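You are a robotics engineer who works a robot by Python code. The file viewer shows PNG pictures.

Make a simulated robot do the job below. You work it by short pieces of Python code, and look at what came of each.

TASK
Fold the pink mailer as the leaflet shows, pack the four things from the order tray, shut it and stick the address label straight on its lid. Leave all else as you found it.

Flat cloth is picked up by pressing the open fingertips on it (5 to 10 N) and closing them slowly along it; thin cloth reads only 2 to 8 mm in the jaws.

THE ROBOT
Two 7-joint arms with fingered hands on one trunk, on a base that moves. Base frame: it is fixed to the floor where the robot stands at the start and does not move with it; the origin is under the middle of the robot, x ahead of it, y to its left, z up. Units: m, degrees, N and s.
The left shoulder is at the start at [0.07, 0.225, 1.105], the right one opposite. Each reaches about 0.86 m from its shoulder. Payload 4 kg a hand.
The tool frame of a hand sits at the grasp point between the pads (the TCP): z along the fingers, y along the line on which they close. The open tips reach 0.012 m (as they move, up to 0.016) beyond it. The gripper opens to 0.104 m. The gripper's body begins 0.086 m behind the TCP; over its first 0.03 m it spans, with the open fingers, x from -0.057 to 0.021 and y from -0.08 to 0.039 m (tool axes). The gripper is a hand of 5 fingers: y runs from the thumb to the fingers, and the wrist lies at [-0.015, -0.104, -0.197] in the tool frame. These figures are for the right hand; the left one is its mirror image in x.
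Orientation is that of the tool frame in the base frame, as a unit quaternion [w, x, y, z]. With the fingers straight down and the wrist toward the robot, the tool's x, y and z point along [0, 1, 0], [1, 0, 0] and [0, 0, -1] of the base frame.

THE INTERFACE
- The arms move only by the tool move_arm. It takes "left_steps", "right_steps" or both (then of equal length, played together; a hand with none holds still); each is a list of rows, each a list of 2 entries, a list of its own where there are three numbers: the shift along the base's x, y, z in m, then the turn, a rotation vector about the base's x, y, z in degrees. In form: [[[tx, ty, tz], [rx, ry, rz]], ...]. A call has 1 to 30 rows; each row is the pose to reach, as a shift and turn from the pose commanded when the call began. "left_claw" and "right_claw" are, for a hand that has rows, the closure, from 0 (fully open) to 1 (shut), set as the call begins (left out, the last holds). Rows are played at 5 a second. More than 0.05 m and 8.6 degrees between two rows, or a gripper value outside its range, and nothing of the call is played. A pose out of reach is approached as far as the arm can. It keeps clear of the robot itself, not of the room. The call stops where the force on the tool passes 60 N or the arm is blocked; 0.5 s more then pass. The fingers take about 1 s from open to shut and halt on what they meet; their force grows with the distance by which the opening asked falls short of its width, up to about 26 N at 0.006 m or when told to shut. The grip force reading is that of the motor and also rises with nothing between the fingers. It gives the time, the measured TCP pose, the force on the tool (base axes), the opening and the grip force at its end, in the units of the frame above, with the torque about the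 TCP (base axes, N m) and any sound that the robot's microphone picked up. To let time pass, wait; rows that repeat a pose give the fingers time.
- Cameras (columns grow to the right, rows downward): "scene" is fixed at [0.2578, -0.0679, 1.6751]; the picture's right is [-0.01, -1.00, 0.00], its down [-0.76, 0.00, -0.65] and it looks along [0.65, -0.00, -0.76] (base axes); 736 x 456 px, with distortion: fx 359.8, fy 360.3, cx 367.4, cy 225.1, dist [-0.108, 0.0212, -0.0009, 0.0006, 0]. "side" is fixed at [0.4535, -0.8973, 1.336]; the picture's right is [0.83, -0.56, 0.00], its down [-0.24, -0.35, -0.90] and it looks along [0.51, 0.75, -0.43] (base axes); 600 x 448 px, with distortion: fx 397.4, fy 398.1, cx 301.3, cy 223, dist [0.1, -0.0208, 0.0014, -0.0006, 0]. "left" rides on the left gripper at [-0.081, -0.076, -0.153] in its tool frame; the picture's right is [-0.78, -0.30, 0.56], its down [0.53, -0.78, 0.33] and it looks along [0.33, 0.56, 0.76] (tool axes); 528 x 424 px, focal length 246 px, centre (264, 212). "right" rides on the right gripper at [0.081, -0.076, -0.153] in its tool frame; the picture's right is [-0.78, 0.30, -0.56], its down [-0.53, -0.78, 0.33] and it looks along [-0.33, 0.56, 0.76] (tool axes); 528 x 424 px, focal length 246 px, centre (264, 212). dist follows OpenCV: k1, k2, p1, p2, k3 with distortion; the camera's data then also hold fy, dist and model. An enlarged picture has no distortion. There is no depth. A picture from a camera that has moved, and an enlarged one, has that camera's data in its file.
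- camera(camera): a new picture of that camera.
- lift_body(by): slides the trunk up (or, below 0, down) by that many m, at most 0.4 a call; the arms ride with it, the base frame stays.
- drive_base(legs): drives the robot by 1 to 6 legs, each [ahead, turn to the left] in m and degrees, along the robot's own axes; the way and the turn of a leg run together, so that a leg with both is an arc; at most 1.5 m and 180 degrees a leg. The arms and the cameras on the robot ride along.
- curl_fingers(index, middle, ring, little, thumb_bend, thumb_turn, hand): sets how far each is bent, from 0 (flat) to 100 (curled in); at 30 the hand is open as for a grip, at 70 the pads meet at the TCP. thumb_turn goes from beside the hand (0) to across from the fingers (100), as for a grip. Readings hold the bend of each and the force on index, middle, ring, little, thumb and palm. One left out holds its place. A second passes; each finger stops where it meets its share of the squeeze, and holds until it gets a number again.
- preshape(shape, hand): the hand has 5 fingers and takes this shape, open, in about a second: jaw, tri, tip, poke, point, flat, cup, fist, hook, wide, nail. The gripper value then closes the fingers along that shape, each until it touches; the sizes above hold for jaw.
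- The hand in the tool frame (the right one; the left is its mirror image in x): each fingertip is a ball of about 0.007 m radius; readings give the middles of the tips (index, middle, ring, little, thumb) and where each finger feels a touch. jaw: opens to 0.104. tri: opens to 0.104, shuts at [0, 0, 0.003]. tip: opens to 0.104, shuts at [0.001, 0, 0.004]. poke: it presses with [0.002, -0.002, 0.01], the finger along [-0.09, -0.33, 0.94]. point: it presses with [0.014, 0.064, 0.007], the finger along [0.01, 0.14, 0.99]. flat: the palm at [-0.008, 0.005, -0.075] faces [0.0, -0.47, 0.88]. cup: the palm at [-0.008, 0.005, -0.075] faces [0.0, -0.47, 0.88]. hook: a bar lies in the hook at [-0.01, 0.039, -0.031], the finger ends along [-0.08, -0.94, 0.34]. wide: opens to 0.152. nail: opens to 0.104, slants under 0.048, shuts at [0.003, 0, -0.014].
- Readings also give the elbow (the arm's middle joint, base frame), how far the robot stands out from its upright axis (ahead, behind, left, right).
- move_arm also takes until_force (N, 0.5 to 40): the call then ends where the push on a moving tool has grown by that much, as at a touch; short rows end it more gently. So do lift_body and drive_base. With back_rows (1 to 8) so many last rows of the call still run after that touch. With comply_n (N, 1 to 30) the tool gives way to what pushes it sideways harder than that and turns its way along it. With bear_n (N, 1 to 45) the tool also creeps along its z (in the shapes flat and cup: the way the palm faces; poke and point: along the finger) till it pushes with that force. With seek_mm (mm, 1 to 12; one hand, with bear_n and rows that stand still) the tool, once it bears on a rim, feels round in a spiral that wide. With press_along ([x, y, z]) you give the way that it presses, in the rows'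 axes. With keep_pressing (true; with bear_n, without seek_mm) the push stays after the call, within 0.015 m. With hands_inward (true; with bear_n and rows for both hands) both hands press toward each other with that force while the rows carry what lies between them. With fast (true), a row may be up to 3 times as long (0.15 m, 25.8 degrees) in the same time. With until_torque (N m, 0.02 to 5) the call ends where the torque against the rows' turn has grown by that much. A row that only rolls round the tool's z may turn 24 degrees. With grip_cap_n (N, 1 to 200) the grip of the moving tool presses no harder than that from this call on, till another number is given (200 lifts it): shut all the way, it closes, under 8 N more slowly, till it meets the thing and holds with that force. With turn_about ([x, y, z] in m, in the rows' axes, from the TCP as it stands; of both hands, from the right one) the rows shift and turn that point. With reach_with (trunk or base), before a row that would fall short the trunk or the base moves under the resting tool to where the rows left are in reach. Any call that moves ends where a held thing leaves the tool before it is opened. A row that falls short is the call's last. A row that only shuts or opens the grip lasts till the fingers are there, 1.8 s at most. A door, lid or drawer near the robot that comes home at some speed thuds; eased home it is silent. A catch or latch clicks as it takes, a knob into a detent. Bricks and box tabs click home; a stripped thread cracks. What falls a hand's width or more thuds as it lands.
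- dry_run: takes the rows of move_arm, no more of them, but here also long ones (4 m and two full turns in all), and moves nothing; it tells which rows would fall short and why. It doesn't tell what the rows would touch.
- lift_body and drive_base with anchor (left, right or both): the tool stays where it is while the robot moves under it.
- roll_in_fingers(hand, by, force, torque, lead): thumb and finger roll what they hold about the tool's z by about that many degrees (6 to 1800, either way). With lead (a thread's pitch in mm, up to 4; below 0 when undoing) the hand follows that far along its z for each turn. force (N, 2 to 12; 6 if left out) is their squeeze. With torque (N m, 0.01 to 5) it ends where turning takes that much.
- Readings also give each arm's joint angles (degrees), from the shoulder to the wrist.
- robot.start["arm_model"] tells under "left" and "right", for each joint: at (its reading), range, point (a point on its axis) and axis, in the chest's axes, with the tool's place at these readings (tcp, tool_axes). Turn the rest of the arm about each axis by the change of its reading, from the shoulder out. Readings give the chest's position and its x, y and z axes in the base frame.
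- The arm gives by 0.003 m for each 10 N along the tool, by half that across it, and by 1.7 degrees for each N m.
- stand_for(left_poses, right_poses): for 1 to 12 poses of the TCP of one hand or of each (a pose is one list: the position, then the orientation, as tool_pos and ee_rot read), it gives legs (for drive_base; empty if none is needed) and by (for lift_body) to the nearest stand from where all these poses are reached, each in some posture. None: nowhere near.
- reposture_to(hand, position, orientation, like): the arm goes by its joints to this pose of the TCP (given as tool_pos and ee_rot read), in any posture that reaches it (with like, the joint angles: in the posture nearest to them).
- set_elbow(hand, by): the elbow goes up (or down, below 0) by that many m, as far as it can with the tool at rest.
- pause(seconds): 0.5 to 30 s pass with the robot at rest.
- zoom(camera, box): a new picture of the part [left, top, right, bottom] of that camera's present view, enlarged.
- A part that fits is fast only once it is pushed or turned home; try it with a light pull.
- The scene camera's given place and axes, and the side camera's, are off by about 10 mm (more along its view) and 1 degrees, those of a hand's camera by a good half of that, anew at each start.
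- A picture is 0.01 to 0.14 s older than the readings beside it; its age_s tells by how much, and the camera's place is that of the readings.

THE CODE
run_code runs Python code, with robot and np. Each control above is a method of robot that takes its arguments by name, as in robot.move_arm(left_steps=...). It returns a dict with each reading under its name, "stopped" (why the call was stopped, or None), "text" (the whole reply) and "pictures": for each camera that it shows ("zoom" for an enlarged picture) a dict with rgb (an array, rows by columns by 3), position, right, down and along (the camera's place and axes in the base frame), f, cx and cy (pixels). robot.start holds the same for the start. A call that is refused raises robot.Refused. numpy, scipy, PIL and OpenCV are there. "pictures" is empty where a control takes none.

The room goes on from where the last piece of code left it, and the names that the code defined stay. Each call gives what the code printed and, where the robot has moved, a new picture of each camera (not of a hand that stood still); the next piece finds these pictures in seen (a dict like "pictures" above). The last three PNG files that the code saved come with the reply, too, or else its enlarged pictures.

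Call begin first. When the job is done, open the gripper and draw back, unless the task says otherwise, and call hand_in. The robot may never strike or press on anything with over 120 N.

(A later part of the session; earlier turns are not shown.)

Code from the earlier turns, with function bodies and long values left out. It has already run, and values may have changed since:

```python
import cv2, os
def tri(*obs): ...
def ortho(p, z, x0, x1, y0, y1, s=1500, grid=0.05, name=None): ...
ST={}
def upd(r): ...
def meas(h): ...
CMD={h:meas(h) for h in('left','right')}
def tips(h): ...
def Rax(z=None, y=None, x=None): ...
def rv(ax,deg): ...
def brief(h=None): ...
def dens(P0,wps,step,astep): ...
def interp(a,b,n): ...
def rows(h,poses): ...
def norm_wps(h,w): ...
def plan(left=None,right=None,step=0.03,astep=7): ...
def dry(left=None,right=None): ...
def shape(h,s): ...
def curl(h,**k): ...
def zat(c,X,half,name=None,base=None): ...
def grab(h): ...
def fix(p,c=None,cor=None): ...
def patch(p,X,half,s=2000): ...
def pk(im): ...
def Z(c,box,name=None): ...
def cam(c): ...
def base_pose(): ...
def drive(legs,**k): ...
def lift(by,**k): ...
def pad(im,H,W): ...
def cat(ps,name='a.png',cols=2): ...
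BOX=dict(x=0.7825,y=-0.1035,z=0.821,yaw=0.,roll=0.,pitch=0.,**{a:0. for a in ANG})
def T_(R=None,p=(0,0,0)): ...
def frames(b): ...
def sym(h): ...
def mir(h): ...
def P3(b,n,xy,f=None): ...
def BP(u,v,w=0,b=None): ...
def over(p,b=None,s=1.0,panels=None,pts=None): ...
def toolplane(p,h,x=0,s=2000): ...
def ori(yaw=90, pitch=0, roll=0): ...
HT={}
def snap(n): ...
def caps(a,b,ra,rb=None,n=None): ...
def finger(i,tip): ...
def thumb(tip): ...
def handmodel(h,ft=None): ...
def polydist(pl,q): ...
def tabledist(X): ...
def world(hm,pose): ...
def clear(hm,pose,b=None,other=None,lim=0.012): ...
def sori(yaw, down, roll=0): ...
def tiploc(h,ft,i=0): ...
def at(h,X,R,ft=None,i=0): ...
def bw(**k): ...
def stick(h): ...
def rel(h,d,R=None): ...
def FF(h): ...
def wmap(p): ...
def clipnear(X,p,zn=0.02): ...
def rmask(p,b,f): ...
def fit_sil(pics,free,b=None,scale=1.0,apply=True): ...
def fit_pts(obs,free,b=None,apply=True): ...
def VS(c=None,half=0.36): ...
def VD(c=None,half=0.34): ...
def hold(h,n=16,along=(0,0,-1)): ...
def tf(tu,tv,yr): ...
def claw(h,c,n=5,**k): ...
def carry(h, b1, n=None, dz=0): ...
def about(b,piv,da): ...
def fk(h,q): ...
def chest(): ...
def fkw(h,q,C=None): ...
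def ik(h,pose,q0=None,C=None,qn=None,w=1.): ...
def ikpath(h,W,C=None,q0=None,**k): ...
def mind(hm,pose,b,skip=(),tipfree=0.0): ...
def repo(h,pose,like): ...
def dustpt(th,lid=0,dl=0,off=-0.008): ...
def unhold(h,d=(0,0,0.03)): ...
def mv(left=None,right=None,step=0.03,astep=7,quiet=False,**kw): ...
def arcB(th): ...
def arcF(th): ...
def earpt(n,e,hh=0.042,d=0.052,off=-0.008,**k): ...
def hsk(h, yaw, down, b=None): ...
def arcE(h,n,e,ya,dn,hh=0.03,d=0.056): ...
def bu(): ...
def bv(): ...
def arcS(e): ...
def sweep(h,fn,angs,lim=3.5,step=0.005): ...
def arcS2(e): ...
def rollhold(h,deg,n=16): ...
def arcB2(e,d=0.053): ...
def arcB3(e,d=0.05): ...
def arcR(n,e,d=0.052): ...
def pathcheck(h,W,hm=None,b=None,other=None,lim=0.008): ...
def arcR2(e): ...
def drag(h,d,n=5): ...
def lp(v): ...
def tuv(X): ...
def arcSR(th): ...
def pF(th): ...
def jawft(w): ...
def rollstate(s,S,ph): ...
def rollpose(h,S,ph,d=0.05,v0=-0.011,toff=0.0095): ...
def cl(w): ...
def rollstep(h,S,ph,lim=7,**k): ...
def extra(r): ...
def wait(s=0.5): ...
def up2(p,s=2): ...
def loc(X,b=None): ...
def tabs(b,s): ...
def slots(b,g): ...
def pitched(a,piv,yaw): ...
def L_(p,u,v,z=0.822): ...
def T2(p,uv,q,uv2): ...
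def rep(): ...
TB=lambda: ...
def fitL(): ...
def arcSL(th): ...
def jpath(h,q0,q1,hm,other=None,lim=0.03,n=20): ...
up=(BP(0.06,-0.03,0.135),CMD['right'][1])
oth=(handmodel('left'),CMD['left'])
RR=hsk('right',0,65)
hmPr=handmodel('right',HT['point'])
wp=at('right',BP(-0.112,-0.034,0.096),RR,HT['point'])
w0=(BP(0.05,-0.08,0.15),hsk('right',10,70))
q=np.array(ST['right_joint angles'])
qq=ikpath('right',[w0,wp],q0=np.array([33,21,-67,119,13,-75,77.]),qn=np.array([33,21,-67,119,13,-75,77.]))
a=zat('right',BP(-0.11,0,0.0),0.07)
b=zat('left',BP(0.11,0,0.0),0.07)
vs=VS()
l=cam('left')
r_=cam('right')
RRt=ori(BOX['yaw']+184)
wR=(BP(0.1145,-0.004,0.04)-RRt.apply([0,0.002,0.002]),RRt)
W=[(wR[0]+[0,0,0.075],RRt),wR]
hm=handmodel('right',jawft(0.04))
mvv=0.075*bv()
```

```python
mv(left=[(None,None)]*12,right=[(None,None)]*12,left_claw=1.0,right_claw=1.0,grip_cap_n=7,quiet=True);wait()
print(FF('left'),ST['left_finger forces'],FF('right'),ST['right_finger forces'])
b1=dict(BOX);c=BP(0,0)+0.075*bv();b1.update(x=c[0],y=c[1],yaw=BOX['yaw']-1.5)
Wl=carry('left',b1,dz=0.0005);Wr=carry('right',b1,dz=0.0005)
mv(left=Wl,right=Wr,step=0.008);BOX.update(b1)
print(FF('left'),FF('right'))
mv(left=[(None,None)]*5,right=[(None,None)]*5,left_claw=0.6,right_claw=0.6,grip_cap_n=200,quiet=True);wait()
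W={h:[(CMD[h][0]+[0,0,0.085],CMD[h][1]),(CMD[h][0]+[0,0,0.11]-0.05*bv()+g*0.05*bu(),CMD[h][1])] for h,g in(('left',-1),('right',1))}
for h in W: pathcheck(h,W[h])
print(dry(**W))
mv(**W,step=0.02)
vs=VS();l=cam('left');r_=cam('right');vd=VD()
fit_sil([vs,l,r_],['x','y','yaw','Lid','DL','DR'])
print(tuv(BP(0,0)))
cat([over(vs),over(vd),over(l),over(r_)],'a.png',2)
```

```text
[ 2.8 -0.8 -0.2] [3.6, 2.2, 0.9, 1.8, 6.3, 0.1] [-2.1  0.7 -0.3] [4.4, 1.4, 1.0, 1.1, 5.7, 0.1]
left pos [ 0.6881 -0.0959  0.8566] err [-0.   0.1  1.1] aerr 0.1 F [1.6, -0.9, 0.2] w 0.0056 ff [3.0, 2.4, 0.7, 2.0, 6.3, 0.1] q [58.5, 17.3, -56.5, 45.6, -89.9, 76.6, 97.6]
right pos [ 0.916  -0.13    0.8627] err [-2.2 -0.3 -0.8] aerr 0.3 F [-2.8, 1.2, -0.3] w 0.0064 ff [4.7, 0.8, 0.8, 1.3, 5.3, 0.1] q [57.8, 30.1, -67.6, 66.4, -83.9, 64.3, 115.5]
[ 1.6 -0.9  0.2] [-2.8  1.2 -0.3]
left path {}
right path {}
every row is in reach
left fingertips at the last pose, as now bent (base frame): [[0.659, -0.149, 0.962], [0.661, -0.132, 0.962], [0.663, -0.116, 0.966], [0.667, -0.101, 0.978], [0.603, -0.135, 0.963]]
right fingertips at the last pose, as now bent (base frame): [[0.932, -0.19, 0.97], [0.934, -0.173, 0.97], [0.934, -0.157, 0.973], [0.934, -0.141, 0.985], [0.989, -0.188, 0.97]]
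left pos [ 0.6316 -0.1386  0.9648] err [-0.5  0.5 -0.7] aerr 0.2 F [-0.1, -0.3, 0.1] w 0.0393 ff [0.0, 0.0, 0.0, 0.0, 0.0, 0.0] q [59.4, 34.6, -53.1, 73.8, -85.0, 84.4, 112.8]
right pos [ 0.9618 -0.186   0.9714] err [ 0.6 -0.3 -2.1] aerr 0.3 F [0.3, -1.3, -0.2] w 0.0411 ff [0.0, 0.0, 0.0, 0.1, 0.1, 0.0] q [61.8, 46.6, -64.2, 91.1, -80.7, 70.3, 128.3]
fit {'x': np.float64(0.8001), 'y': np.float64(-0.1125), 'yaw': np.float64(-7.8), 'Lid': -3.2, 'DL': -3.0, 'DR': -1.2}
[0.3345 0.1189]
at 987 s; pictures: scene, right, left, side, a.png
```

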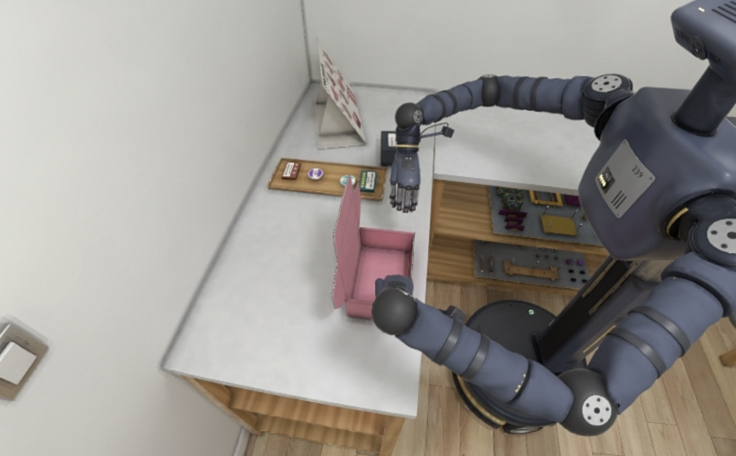

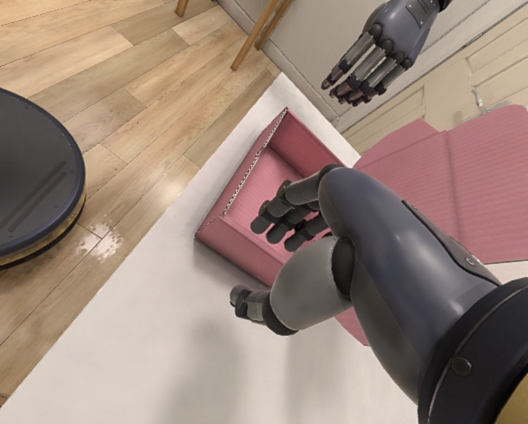

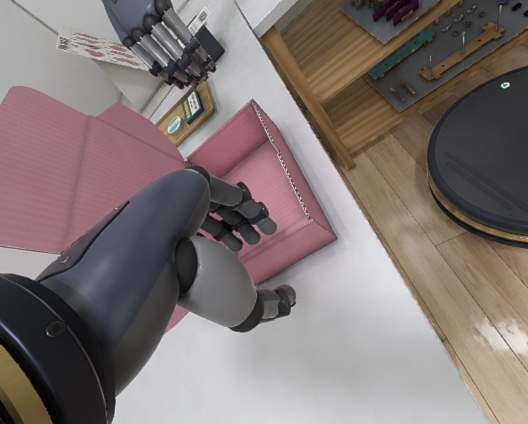

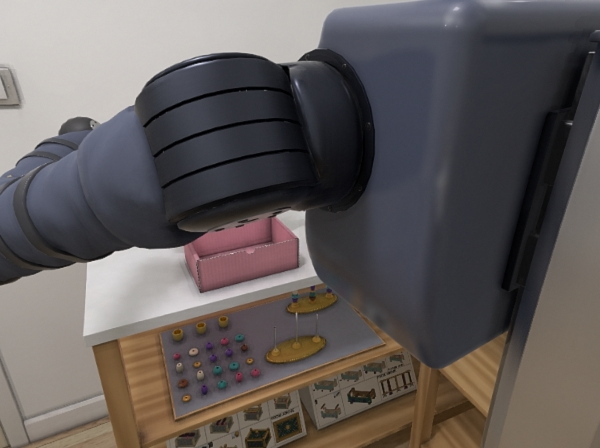

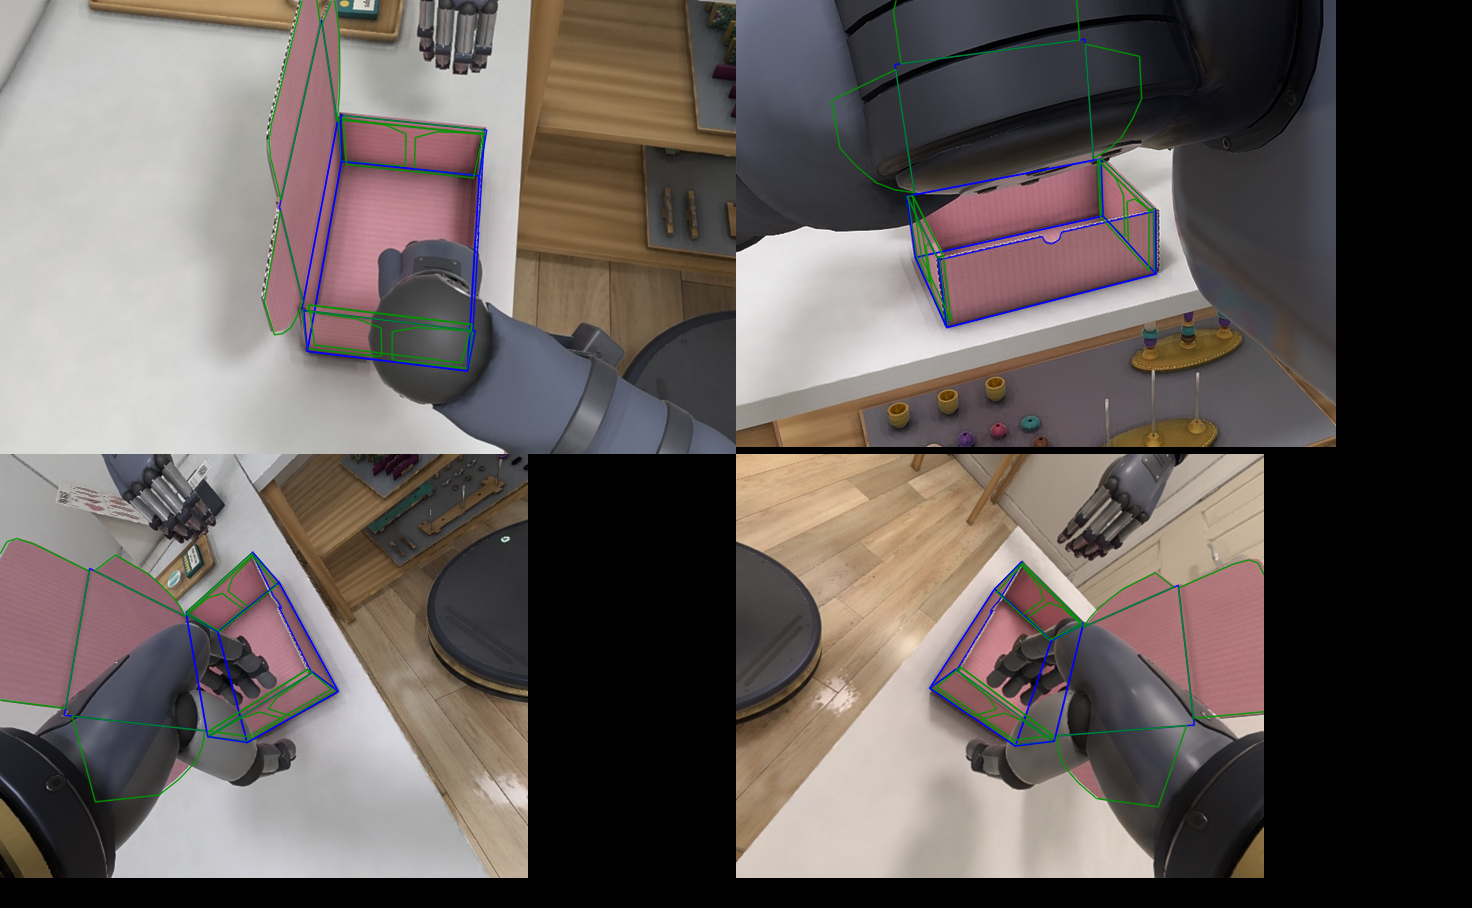

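```python
wl=(np.array([0.46,-0.28,1.03]),CMD['left'][1]);wr=(np.array([1.06,-0.30,1.05]),ori(200,15))
print(dry(left=wl,right=wr))
pathcheck('left',[wl]);pathcheck('right',[wr])
ql=ik('left',wl,q0=ST['left_joint angles'],qn=ST['left_joint angles']);qr=ik('right',wr,q0=ST['right_joint angles'],qn=ST['right_joint angles']);print(ql,qr)
tl=(np.array([0.42,-0.25,1.0]),ori(90,20));tr=(np.array([1.13,-0.2,1.03]),ori(82,15))
QNF=np.array([35,35,-55,105,10,-70,60.])
ql1=ik('left',tl,q0=QNF,qn=QNF);qr1=ik('right',tr,q0=QNF,qn=QNF);print(ql1,qr1)
jpath('left',ql[0],ql1[0],handmodel('left'),lim=0.05);jpath('right',qr[0],qr1[0],handmodel('right'),lim=0.05)
```

```text
every row is in reach
left fingertips at the last pose, as now bent (base frame): [[0.487, -0.29, 1.026], [0.489, -0.273, 1.027], [0.491, -0.257, 1.031], [0.495, -0.241, 1.043], [0.431, -0.276, 1.027]]
right fingertips at the last pose, as now bent (base frame): [[1.035, -0.316, 1.053], [1.029, -0.3, 1.053], [1.024, -0.285, 1.057], [1.021, -0.269, 1.069], [1.084, -0.292, 1.04]]
left path {}
right path {}
(array([ 44.1263,  71.6228, -38.9581, 101.0583, -66.2306,  88.004 , 107.5836]), np.float64(0.000571279310112619), np.float64(26.99602065442484)) (array([ 59.8664,  67.9926, -59.009 ,  97.9943, -48.7319,  87.9105,  96.8558]), np.float64(0.002974216347234834), np.float64(27.089532503425303))
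(array([-22.271 ,  49.6818,  20.9244, 132.9912,  34.749 , -56.7243,  25.6665]), np.float64(0.02221685909645433), np.float64(11.008849646936937)) (array([ 14.5445,  63.5652, -15.2213, 128.0843,  30.7092, -71.173 ,  50.3872]), np.float64(0.002310522735918266), np.float64(15.915739699752976))
jpath {} mid [ 0.6  -0.22  1.13] [ 0.56 -0.15  1.2 ] [ 0.46 -0.15  1.12]
jpath {} mid [ 0.96 -0.21  1.14] [ 0.99 -0.12  1.2 ] [ 1.08 -0.11  1.13]
at 987 s; pictures: scene, side
```

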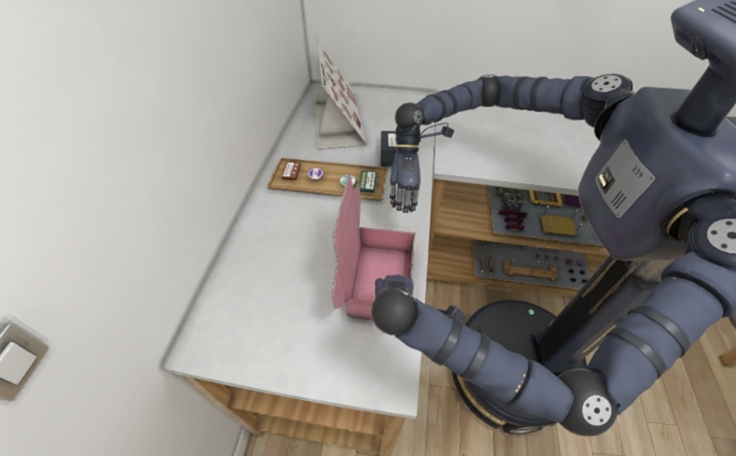

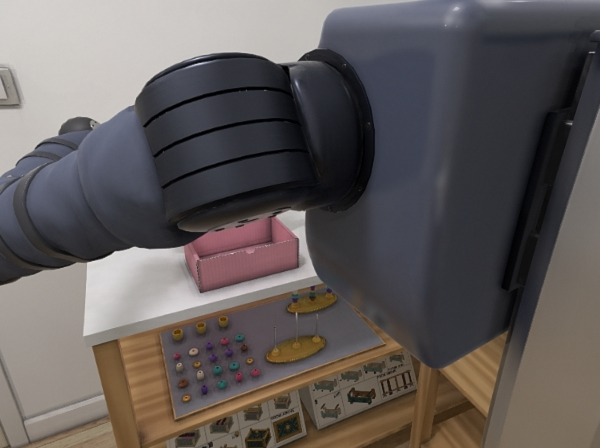

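```python
mv(left=wl,right=wr,step=0.03)
tl=(np.array([0.40,-0.23,1.0]),ori(90,20))
ql1=ik('left',tl,q0=QNF,qn=QNF)
repo('left',tl,ql1[0]);repo('right',tr,qr1[0])
claw('right',0.0,5)
r_=cam('right')
t1=zat('scene',[1.225,0.065,0.835],0.23);t2=zat('right',[1.22,0.05,0.835],0.2)
cat([t1,t2],'a.png',2)
```

```text
left pos [ 0.4578 -0.2792  1.0297] err [-2.2  0.8 -0.3] aerr 0.2 F [-0.2, 0.0, -0.5] w 0.0393 ff [0.0, 0.0, 0.1, 0.1, 0.0, 0.0] q [45.4, 72.6, -41.2, 100.9, -65.4, 86.9, 106.6]
right pos [ 1.0601 -0.3019  1.0514] err [ 0.1 -1.9  1.4] aerr 0.5 F [0.8, 0.3, -0.4] w 0.0411 ff [0.0, 0.0, 0.0, 0.0, 0.1, 0.0] q [55.0, 67.2, -52.9, 98.4, -50.2, 89.1, 98.5]
left pos [ 0.3996 -0.2309  1.0004] err [-0.4 -0.9  0.4] aerr 0.1 F [-0.8, -0.1, 0.8] w 0.0393 ff [0.1, 0.1, 0.0, 0.0, 0.0, 0.0] q [-24.6, 60.5, 19.5, 127.5, 36.3, -48.9, 32.9]
elbow [0.2714, -0.6806, 1.1057]
right pos [ 1.1298 -0.1996  1.0293] err [-0.2  0.4 -0.7] aerr 0.2 F [0.2, 0.3, 0.4] w 0.0411 ff [0.0, 0.0, 0.0, 0.1, 0.1, 0.0] q [14.9, 62.9, -15.1, 127.9, 30.7, -71.7, 49.8]
elbow [1.305, -0.5882, 1.1109]
at 1006 s; pictures: scene, right, left, side, a.png
```

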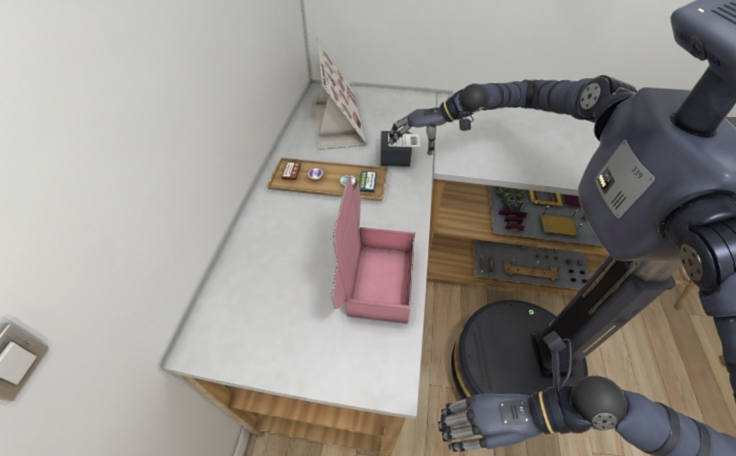

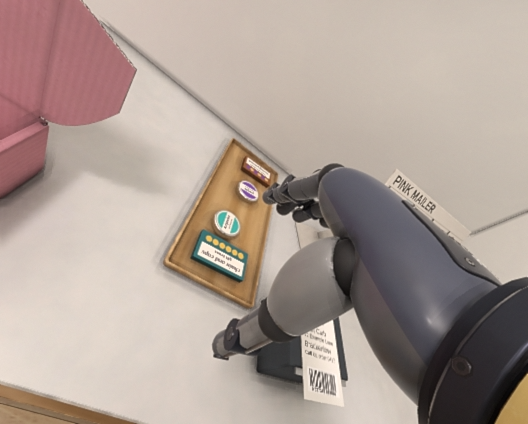

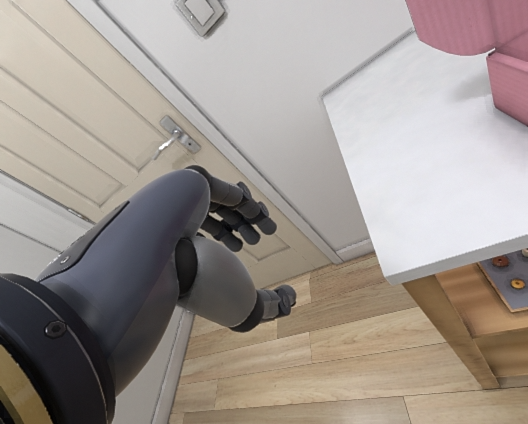

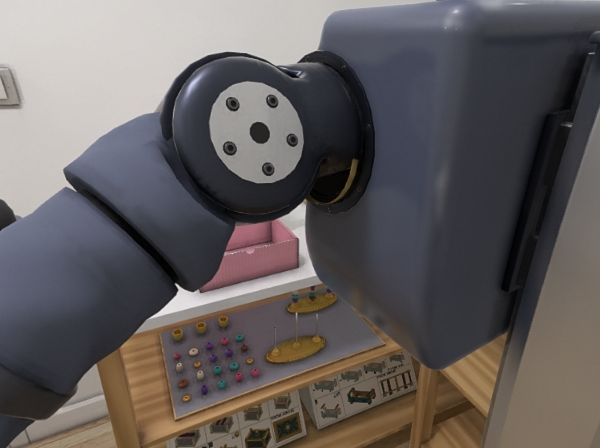

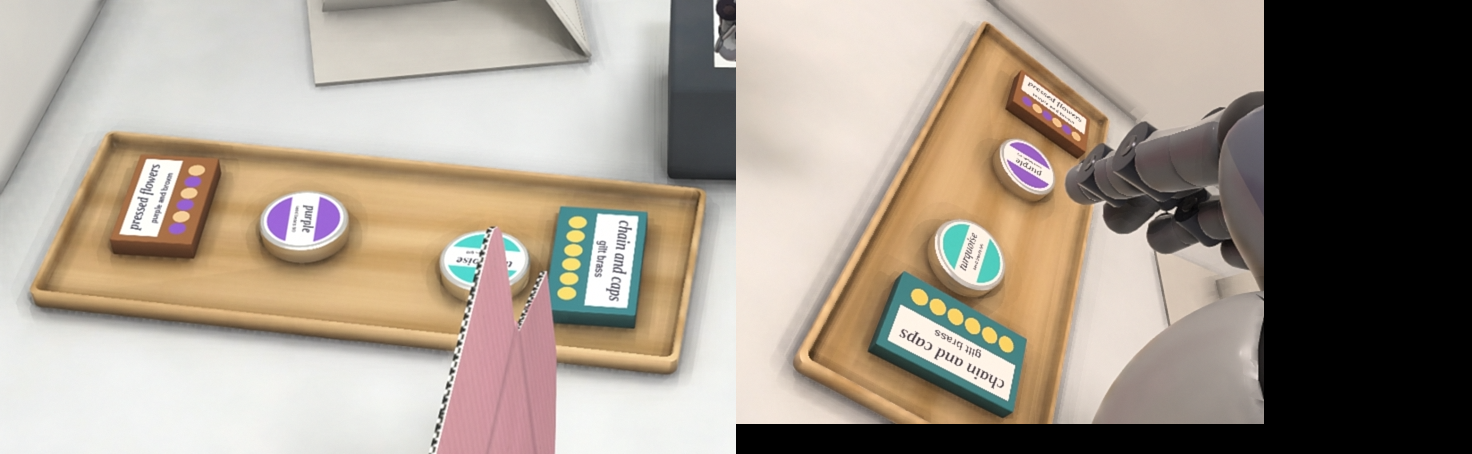

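```python
def TR(a,b): 
    X,e=tri((t1,*a),(t2,b[0]-736,b[1]));return np.round(X,4),e
print('teal',TR((559,207),(1027,338)),TR((647,212),(1007,403)),TR((635,312),(870,340)),TR((547,307),(902,272)))
print('brown',TR((142,155),(1088,112)),TR((221,159),(1085,142)),TR((195,240),(1007,103)),TR((111,236),(1021,70)))
print('purple',TR((304,219),(1028,166)),'turq',TR((484,258),(968,251)))
print('tray',TR((110,133),(1108,117)),TR((32,292),(985,22)),TR((675,362),(797,362)))
```

```text
teal (array([ 1.2489, -0.049 ,  0.8364]), [0.0016, 0.0016]) (array([ 1.2343, -0.1045,  0.844 ]), [0.001, 0.001]) (array([ 1.1446, -0.0961,  0.8415]), [0.0003, 0.0003]) (array([ 1.1531, -0.0428,  0.8386]), [0.0006, 0.0006])
brown (array([1.2904, 0.2193, 0.8452]), [0.0018, 0.0018]) (array([1.2841, 0.1676, 0.8481]), [0.0027, 0.0027]) (array([1.2102, 0.175 , 0.8384]), [0.0023, 0.0023]) (array([1.2171, 0.2289, 0.8386]), [0.0, 0.0])
purple (array([1.2352, 0.1109, 0.8378]), [0.001, 0.001]) turq (array([ 1.1944, -0.004 ,  0.8403]), [0.0, 0.0])
tray (array([1.3234, 0.2464, 0.8368]), [0.0018, 0.0018]) (array([1.1735, 0.2717, 0.8332]), [0.0011, 0.0011]) (array([ 1.1128, -0.1188,  0.8319]), [0.0005, 0.0005])
at 1006 s; pictures: none, as the robot has not moved
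```

```python
wl=(np.array([0.27,-0.30,1.02]),ori(105,20));wr=(np.array([1.21,-0.23,1.05]),ori(82,15))
print(dry(left=wl,right=wr))
mv(left=wl,right=wr,step=0.04)
drive([[0,-10.5],[0.165,0]]);print(tuv(np.array(ST['robot x, y, heading'][:2]+[0])))
drive([[0,19]]);print(tuv(np.array(ST['robot x, y, heading'][:2]+[0])),ST['right_tool_pos'],ST['left_tool_pos'])
```

```text
every row is in reach
left fingertips at the last pose, as now bent (base frame): [[0.269, -0.272, 1.026], [0.252, -0.276, 1.026], [0.237, -0.281, 1.03], [0.222, -0.288, 1.042], [0.277, -0.325, 1.007]]
right fingertips at the last pose, as now bent (base frame): [[1.212, -0.172, 1.062], [1.229, -0.174, 1.062], [1.246, -0.176, 1.065], [1.259, -0.187, 1.083], [1.202, -0.287, 1.034]]
left pos [ 0.2696 -0.2991  1.0205] err [-0.4  0.9  0.5] aerr 0.3 F [0.5, 0.1, -0.4] w 0.0393 ff [0.0, 0.0, 0.1, 0.0, 0.0, 0.0] q [-43.0, 48.9, 50.0, 125.2, 47.0, -51.2, 21.3]
right pos [ 1.2099 -0.2301  1.0486] err [-0.1 -0.1 -1.4] aerr 0.2 F [0.3, -0.5, 0.2] w 0.0954 ff [0.0, 0.0, 0.0, 0.1, 0.0, 0.0] q [-20.7, 72.4, 22.2, 126.4, 44.2, -58.7, 42.6]
base [0.817, -0.5479, 78.6] None [0.555, 0.27, 0.586, 0.617]
[ 0.4201 -0.3083]
base [0.8194, -0.5438, 98.3] None [0.554, 0.27, 0.586, 0.617]
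[ 0.4218 -0.3039] [1.1667, -0.011, 1.0475] [0.2463, -0.2214, 1.02]
at 1016 s; pictures: scene, right, left, side
```

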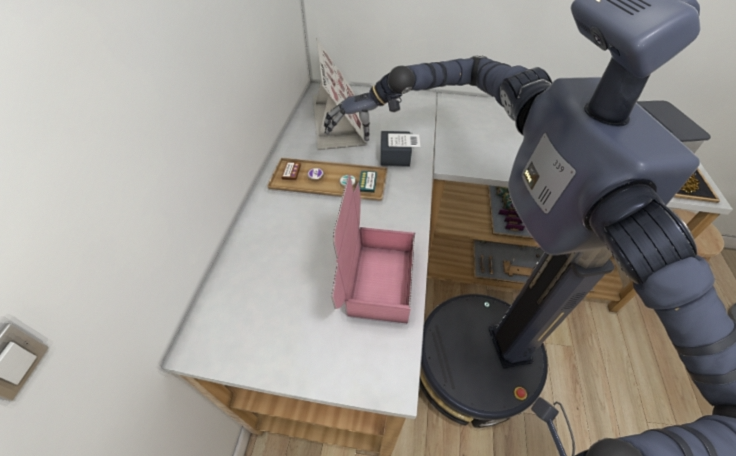

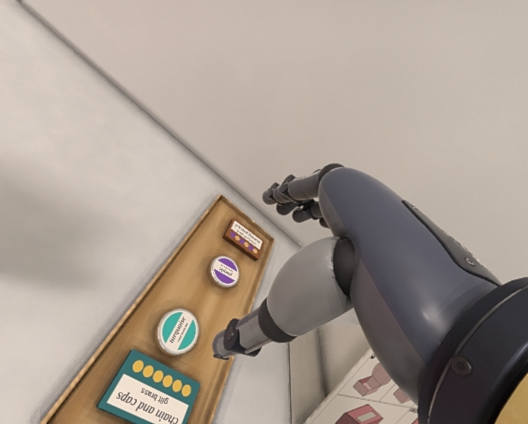

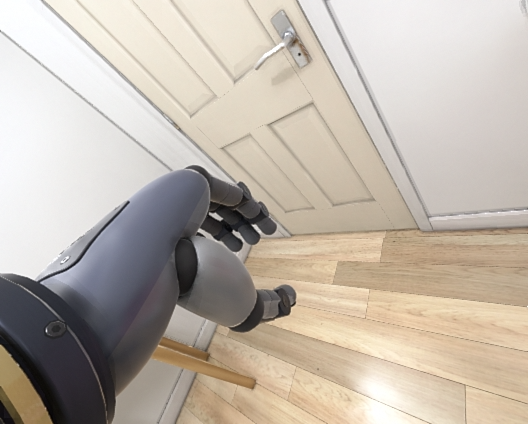

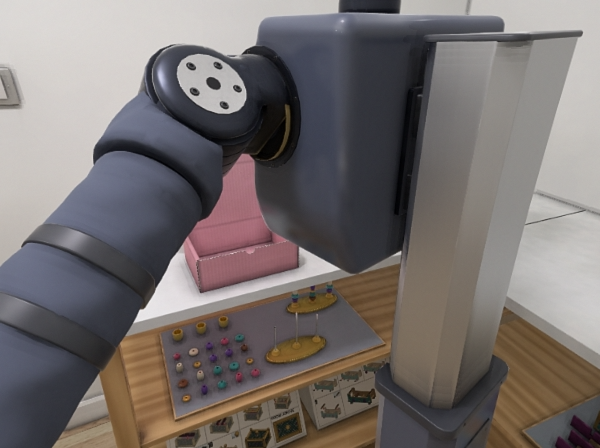

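```python
IT={'turq':dict(c=[1.1944,-0.004],yaw=136,w=0.054),'teal':dict(c=[1.195,-0.073],yaw=86,w=0.055),'purple':dict(c=[1.235,0.111],yaw=82,w=0.054),'brown':dict(c=[1.2505,0.198],yaw=83,w=0.053)}
q=np.array(ST['right_joint angles']);print(q,ST['chest position'])
G=[(np.array(v['c']+[0.838]),ori(v['yaw'])) for v in IT.values()]
PL=[(BP(-0.05,0,0.015),ori(BOX['yaw']+90)),(BP(0.035,0,0.015),ori(BOX['yaw']+90)),(BP(0.035,0,0.13),ori(BOX['yaw']+90))]
ikpath('right',G+PL,q0=QNF,qn=QNF)
shape('right','tri');print(ST['right_fingertips'],ST['right_width'],ST['right_bend'])
claw('right',cl(0.07),4);print(ST['right_fingertips'],ST['right_width'],ST['right_bend'])
```

```text
[-20.7  72.3  22.2 126.5  44.2 -58.8  42.5] [0.8215, -0.5484, 1.2552]
right [  8.  62. -16.  83.  89. -52. -48.] err 0.0 margin 61 elbow [ 1.31 -0.37  1.1 ]
right [  9.  85. -48. 113.  22. -37.  76.] err 0.0 margin 31 elbow [ 1.36 -0.38  1.21]
right [ 37.  59. -48.  72.  49. -43.  32.] err 0.0 margin 70 elbow [ 1.29 -0.29  1.11]
right [ 52.  39. -39.  35.  54. -42.   1.] err 0.0 margin 33 elbow [ 1.2  -0.21  1.1 ]
right [ 48.  14. -86. 103.  12. -99.  99.] err 0.0 margin 16 elbow [ 1.06 -0.2   1.04]
right [ 38.  28. -78. 116.   6. -98.  92.] err 0.0 margin 17 elbow [ 1.15 -0.24  1.02]
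right [  62.   29.  -85.  128.   29. -109.  103.] err 0.0 margin 6 elbow [ 1.14 -0.17  1.12]
[[0.0096, 0.0589, 0.0031], [-0.0089, 0.0592, 0.0029], [-0.0252, -0.0069, -0.0528], [-0.0374, -0.0092, -0.0551], [-0.0005, -0.0601, 0.0011]] 0.0954 [31.0, 30.0, 93.0, 92.0, 34.0, 98.0]
[[0.0089, 0.0419, 0.0032], [-0.0084, 0.0423, 0.0032], [-0.0261, -0.0071, -0.0565], [-0.0358, -0.0081, -0.0619], [0.0, -0.0419, 0.0034]] 0.0685 [43.0, 43.0, 95.0, 96.0, 44.0, 99.0]
at 1021 s; pictures: scene, right, side
```

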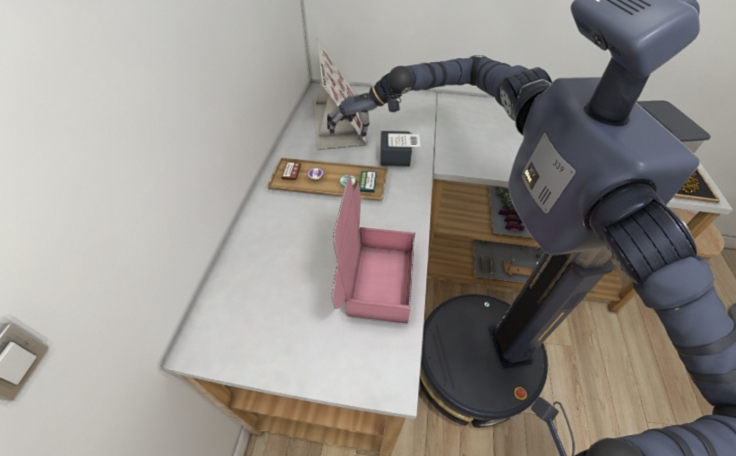

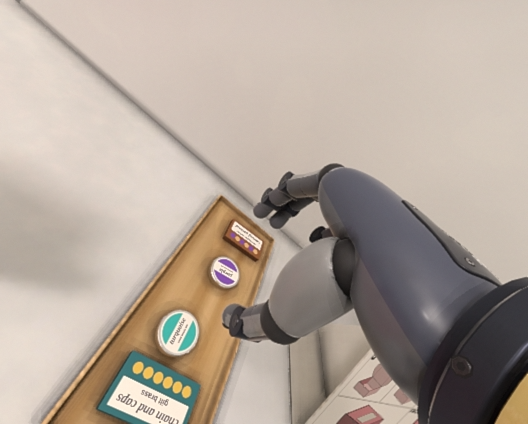

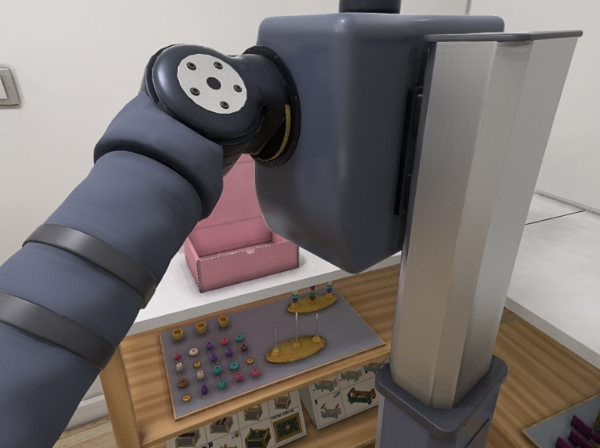

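```python
def hover(n,dz=0.06):
    v=IT[n];w=(np.array(v['c']+[0.838+dz]),ori(v['yaw']));return w
def look(n,zt=0.841,half=0.07):
    v=IT[n];c=np.array(v['c']+[zt]);p=zat('right',c,half)
    im=ortho(p,zt,c[0]-0.06,c[0]+0.06,c[1]-0.06,c[1]+0.06,s=3600,grid=0.02);cv2.drawMarker(im,(216,216),(255,0,0),0,14,1)
    s=zat('scene',c,half);im2=ortho(s,zt,c[0]-0.06,c[0]+0.06,c[1]-0.06,c[1]+0.06,s=3600,grid=0.02);cv2.drawMarker(im2,(216,216),(255,0,0),0,14,1)
    cat([p,im,im2],'a.png',3);return p
w=hover('turq');print(dry(right=w))
mv(right=w,step=0.03);wait()
p=look('turq')
```

```text
every row is in reach
right fingertips at the last pose, as now bent (base frame): [[1.156, 0.019, 0.895], [1.169, 0.032, 0.895], [1.215, 0.01, 0.955], [1.224, 0.017, 0.961], [1.223, -0.033, 0.896]]
right pos [ 1.1916 -0.0033  0.8999] err [-2.8  0.7  1.9] aerr 0.3 F [0.7, -0.3, -0.8] w 0.0685 ff [0.0, 0.0, 0.1, 0.0, 0.0, 0.0] q [-64.1, 105.2, 28.5, 90.5, 138.6, -25.9, -61.4]
at 1023 s; pictures: scene, right, side, a.png
```

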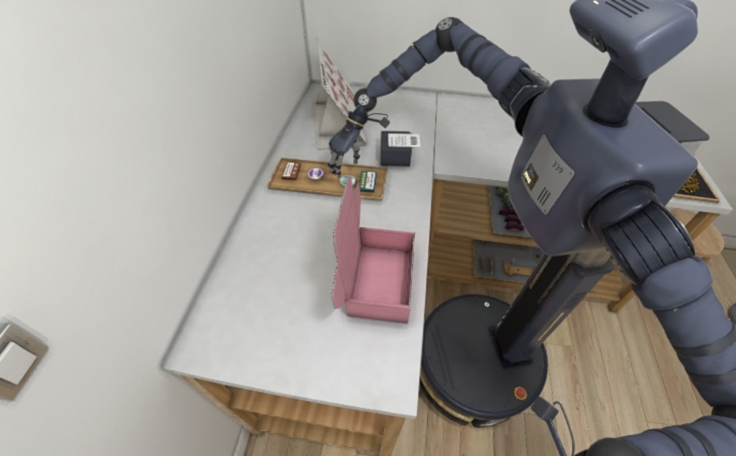

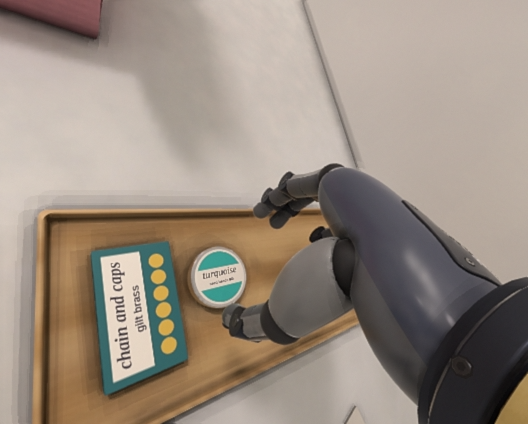

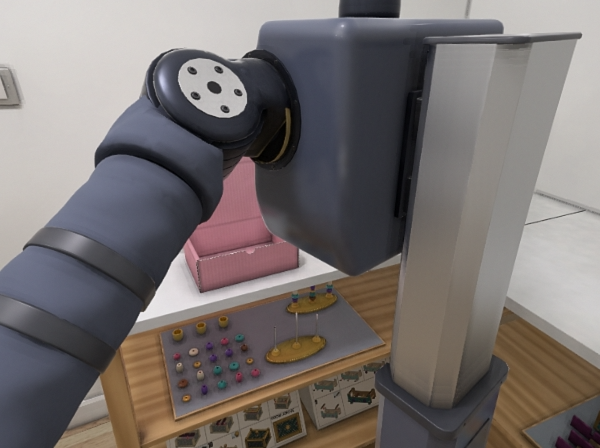

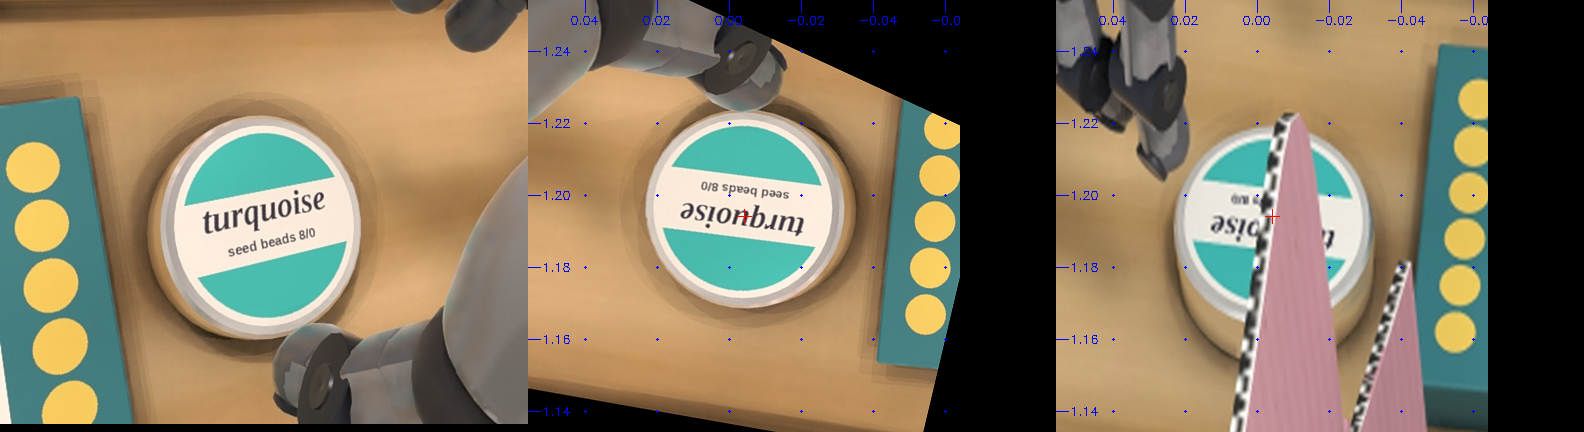

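```python
r=upd(robot.set_elbow(hand='right',by=-0.14));print(ST['right_joint angles'],ST['right_elbow'])
IT['turq']['c']=[1.1955,-0.004]
mv(right=hover('turq',0.02),step=0.015);wait()
r=mv(right=hover('turq',-0.008),step=0.004,until_force=2.5);wait()
print(meas('right')[0],ST['right_finger forces'],np.round(tips('right'),4))
p=look('turq')
```

```text
[-64.3, 105.1, 28.6, 90.5, 138.6, -25.8, -61.4] [1.3313, -0.3145, 1.28]
   >> right hand out of reach, approached as far as the arm can: row 3 (row 3: joint 1, 5 at its end (1 is at the shoulder); short by 0.014 m and 0.0 degrees)
right pos [ 1.1919 -0.0051  0.8724] err [0. 0. 0.] aerr 0.0 F [0.3, -0.2, -0.4] w 0.0685 ff [0.0, 0.0, 0.1, 0.0, 0.0, 0.0] q [-67.5, 111.3, 21.9, 87.6, 163.1, -20.5, -82.3]
Traceback (most recent call last):
  File "code136", line 4, in <module>
    mv(right=hover('turq',0.02),step=0.015);wait()
    ~~^^^^^^^^^^^^^^^^^^^^^^^^^^^^^^^^^^^^^
  File "code38", line 18, in mv
    raise RuntimeError('move ended early')
RuntimeError: move ended early
at 1025 s; pictures: scene, right, side
```

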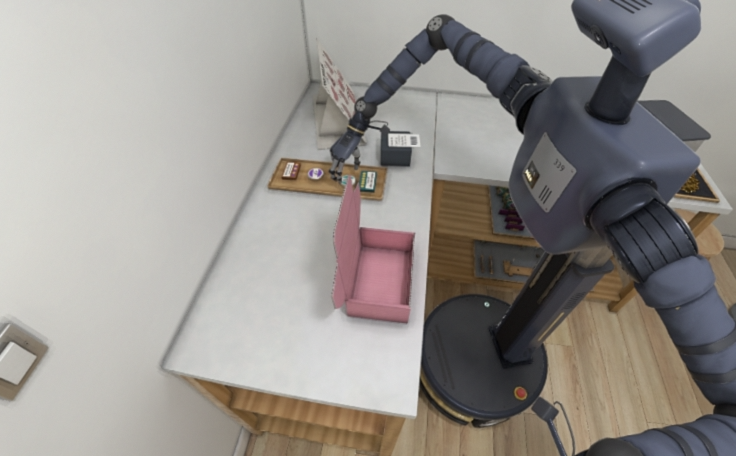

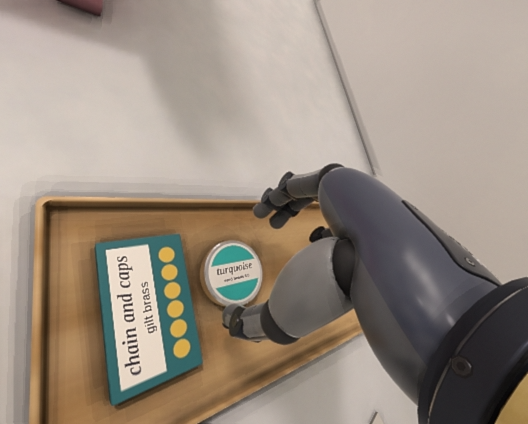

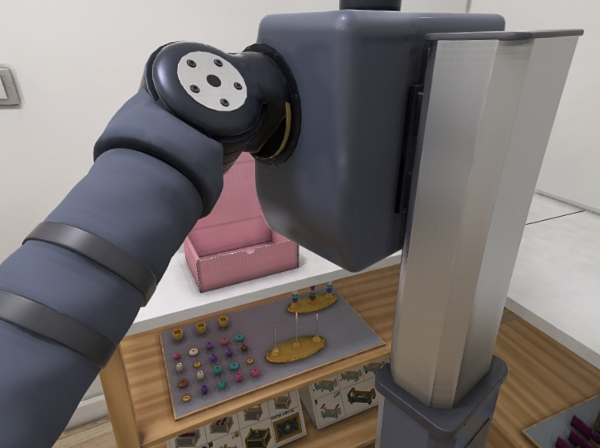

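```python
up=hover('turq',0.13);print(dry(right=up))
mv(right=up,step=0.03)
qn=np.array([35,50,-50,95,60,-60,10.])
q1,e,m=ik('right',up,q0=qn,qn=qn);print(q1,e,m)
jpath('right',ST['right_joint angles'],q1,handmodel('right'),lim=0.06)
repo('right',up,q1)
print(dry(right=hover('turq',-0.005)))
```

```text
every row is in reach
right fingertips at the last pose, as now bent (base frame): [[1.161, 0.02, 0.964], [1.173, 0.033, 0.964], [1.219, 0.01, 1.024], [1.228, 0.018, 1.03], [1.227, -0.032, 0.965]]
right pos [ 1.1977 -0.0031  0.9676] err [ 2.2  0.9 -0.4] aerr 0.2 F [0.1, 0.7, -0.3] w 0.0685 ff [0.1, 0.1, 0.0, 0.1, 0.0, 0.0] q [-37.9, 107.2, 8.0, 94.3, 139.6, -30.6, -57.6]
[ 14.6049  78.9578 -20.292   94.6232 100.4128 -54.3316 -37.4038] 0.012214481105431798 49.376764583703434
jpath {} mid [ 1.22 -0.01  0.98] [ 1.23 -0.02  0.98] [ 1.22 -0.02  0.97]
right pos [ 1.1963 -0.0032  0.9682] err [0.8 0.8 0.2] aerr 0.3 F [0.0, 0.0, -0.5] w 0.0685 ff [0.0, 0.0, 0.0, 0.0, 0.1, 0.0] q [13.6, 78.3, -18.7, 94.5, 99.9, -55.0, -37.5]
elbow [1.3496, -0.3658, 1.189]
every row is in reach
right fingertips at the last pose, as now bent (base frame): [[1.159, 0.019, 0.829], [1.172, 0.032, 0.829], [1.218, 0.009, 0.889], [1.226, 0.016, 0.895], [1.226, -0.033, 0.83]]
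at 1029 s; pictures: scene, right, side
```

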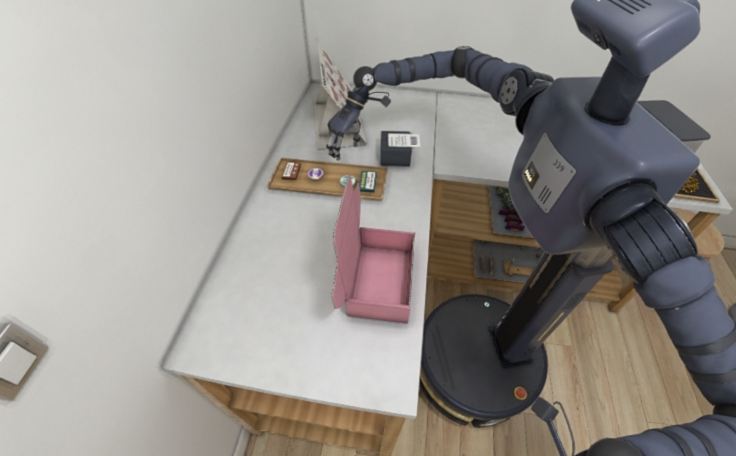

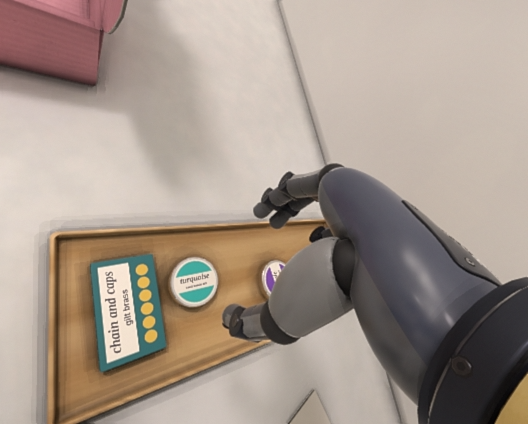

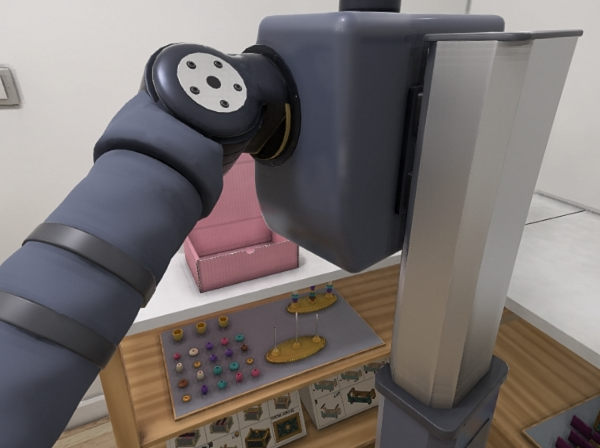

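```python
mv(right=hover('turq',0.022),step=0.02);wait()
r=mv(right=hover('turq',-0.008),step=0.004,until_force=2.5);wait()
print(meas('right')[0],ST['right_finger forces'],np.round(tips('right'),4))
p=look('turq')
```

```text
right pos [ 1.1961 -0.003   0.861 ] err [0.6 1.  1. ] aerr 0.3 F [0.2, -0.7, 0.3] w 0.0685 ff [0.0, 0.1, 0.0, 0.0, 0.0, 0.0] q [10.7, 67.6, -22.7, 85.3, 95.0, -49.1, -46.3]
STOPPED stopped in row 8 (right hand): the force on the tool changed by as much as was asked; the commanded pose now l
right pos [ 1.1962 -0.0052  0.8369] err [0. 0. 0.] aerr 0.0 F [0.0, 0.3, 1.1] w 0.0685 ff [0.0, 1.2, 0.0, 0.0, 0.0, 0.1] q [10.4, 64.9, -23.3, 82.7, 94.2, -47.9, -48.8]
[ 1.1961 -0.0053  0.8369] [0.0, 1.6, 0.0, 0.0, 0.0, 0.0] [[ 1.1597  0.0173  0.8339]
 [ 1.1714  0.0301  0.8339]
 [ 1.2195  0.0084  0.8934]
 [ 1.227   0.0147  0.8988]
 [ 1.227  -0.0349  0.8342]]
at 1033 s; pictures: scene, right, side, a.png
```

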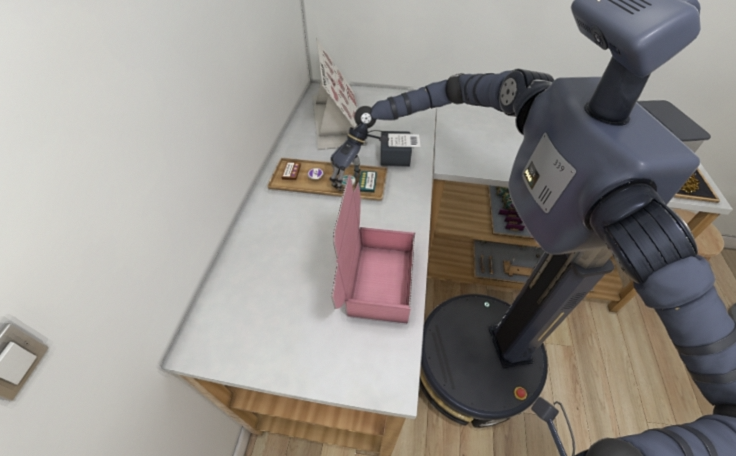

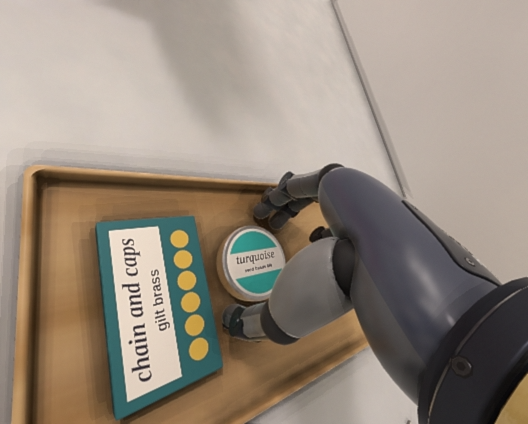

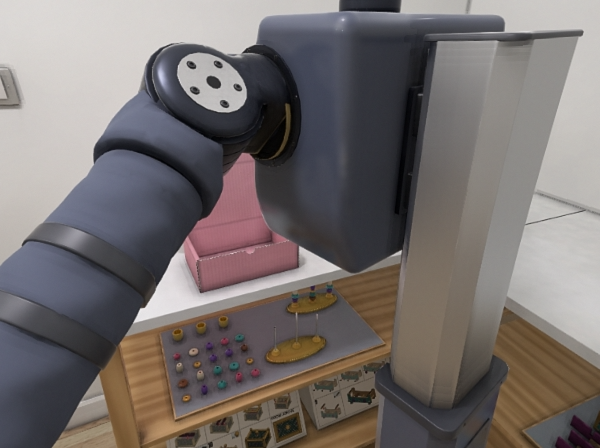

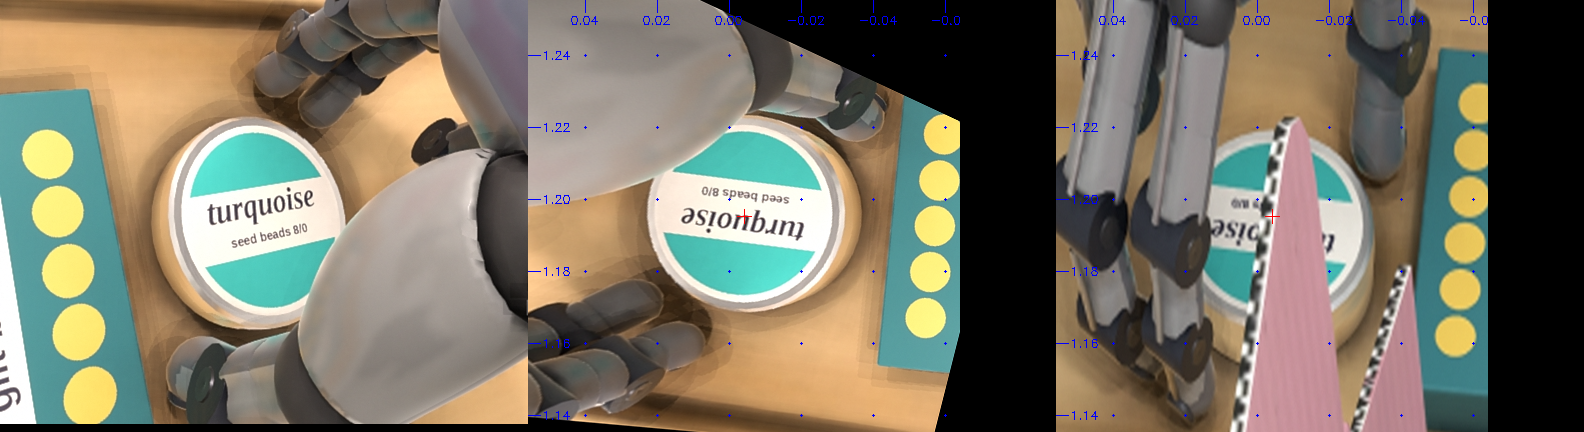

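```python
def grab(dz=0.001,cap=8):
    mv(right=rel('right',(0,0,dz)),quiet=True)
    claw('right',1.0,8,grip_cap_n=cap);wait();print('grip',ST['right_width'],ST['right_gripper_force'],ST['right_finger forces'],FF('right'))
    z0=meas('right')[0][2]
    mv(right=rel('right',(0,0,0.03)),step=0.008,quiet=True);wait();print('lifted',ST['right_width'],ST['right_finger forces'],FF('right'));return z0
z0=grab();print(z0)
def trift(w): y=w/2+0.007;return [[0.009,y,0.003],[-0.0085,y,0.003],[-0.026,-0.007,-0.0565],[-0.036,-0.008,-0.062],[0,-y,0.003]]
hmT=handmodel('right',trift(0.068))
for yy in (90,110,125):
    w=(BP(-0.05,0.002,0.0135),ori(BOX['yaw']+yy));print(yy,clear(hmT,w,lim=0.02),clear(hmT,(w[0]+[0,0,0.04],w[1]),lim=0.02),clear(hmT,(w[0]+[0,0,0.1],w[1]),lim=0.02))
```

```text
grip 0.0491 7.6 [3.6, 3.8, 0.0, 0.1, 7.2, 0.0] [-0.2  0.4 -0.1]
lifted 0.0491 [3.6, 3.8, 0.0, 0.0, 7.3, 0.0] [ 0.5  0.2 -1. ]
0.837
90 {'base': 'index 2', 'F': 'thumb 18', 'B': 'middle 9', 'table': 'index 4'} {'B': 'middle 13', 'Lid': 'middle 11'} {'Lid': 'middle 16'}
110 {'base': 'index 2', 'F': 'thumb 19', 'B': 'middle 9', 'table': 'index 4'} {'B': 'middle 13', 'Lid': 'middle 11'} {'Lid': 'middle 17'}
125 {'base': 'index 2', 'B': 'middle 14', 'eBL': 'index 20', 'IL': 'index 15', 'table': 'index 4'} {'B': 'middle 17', 'Lid': 'middle 16', 'IL': 'index 16'} {}
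at 1039 s; pictures: scene, right, side
```

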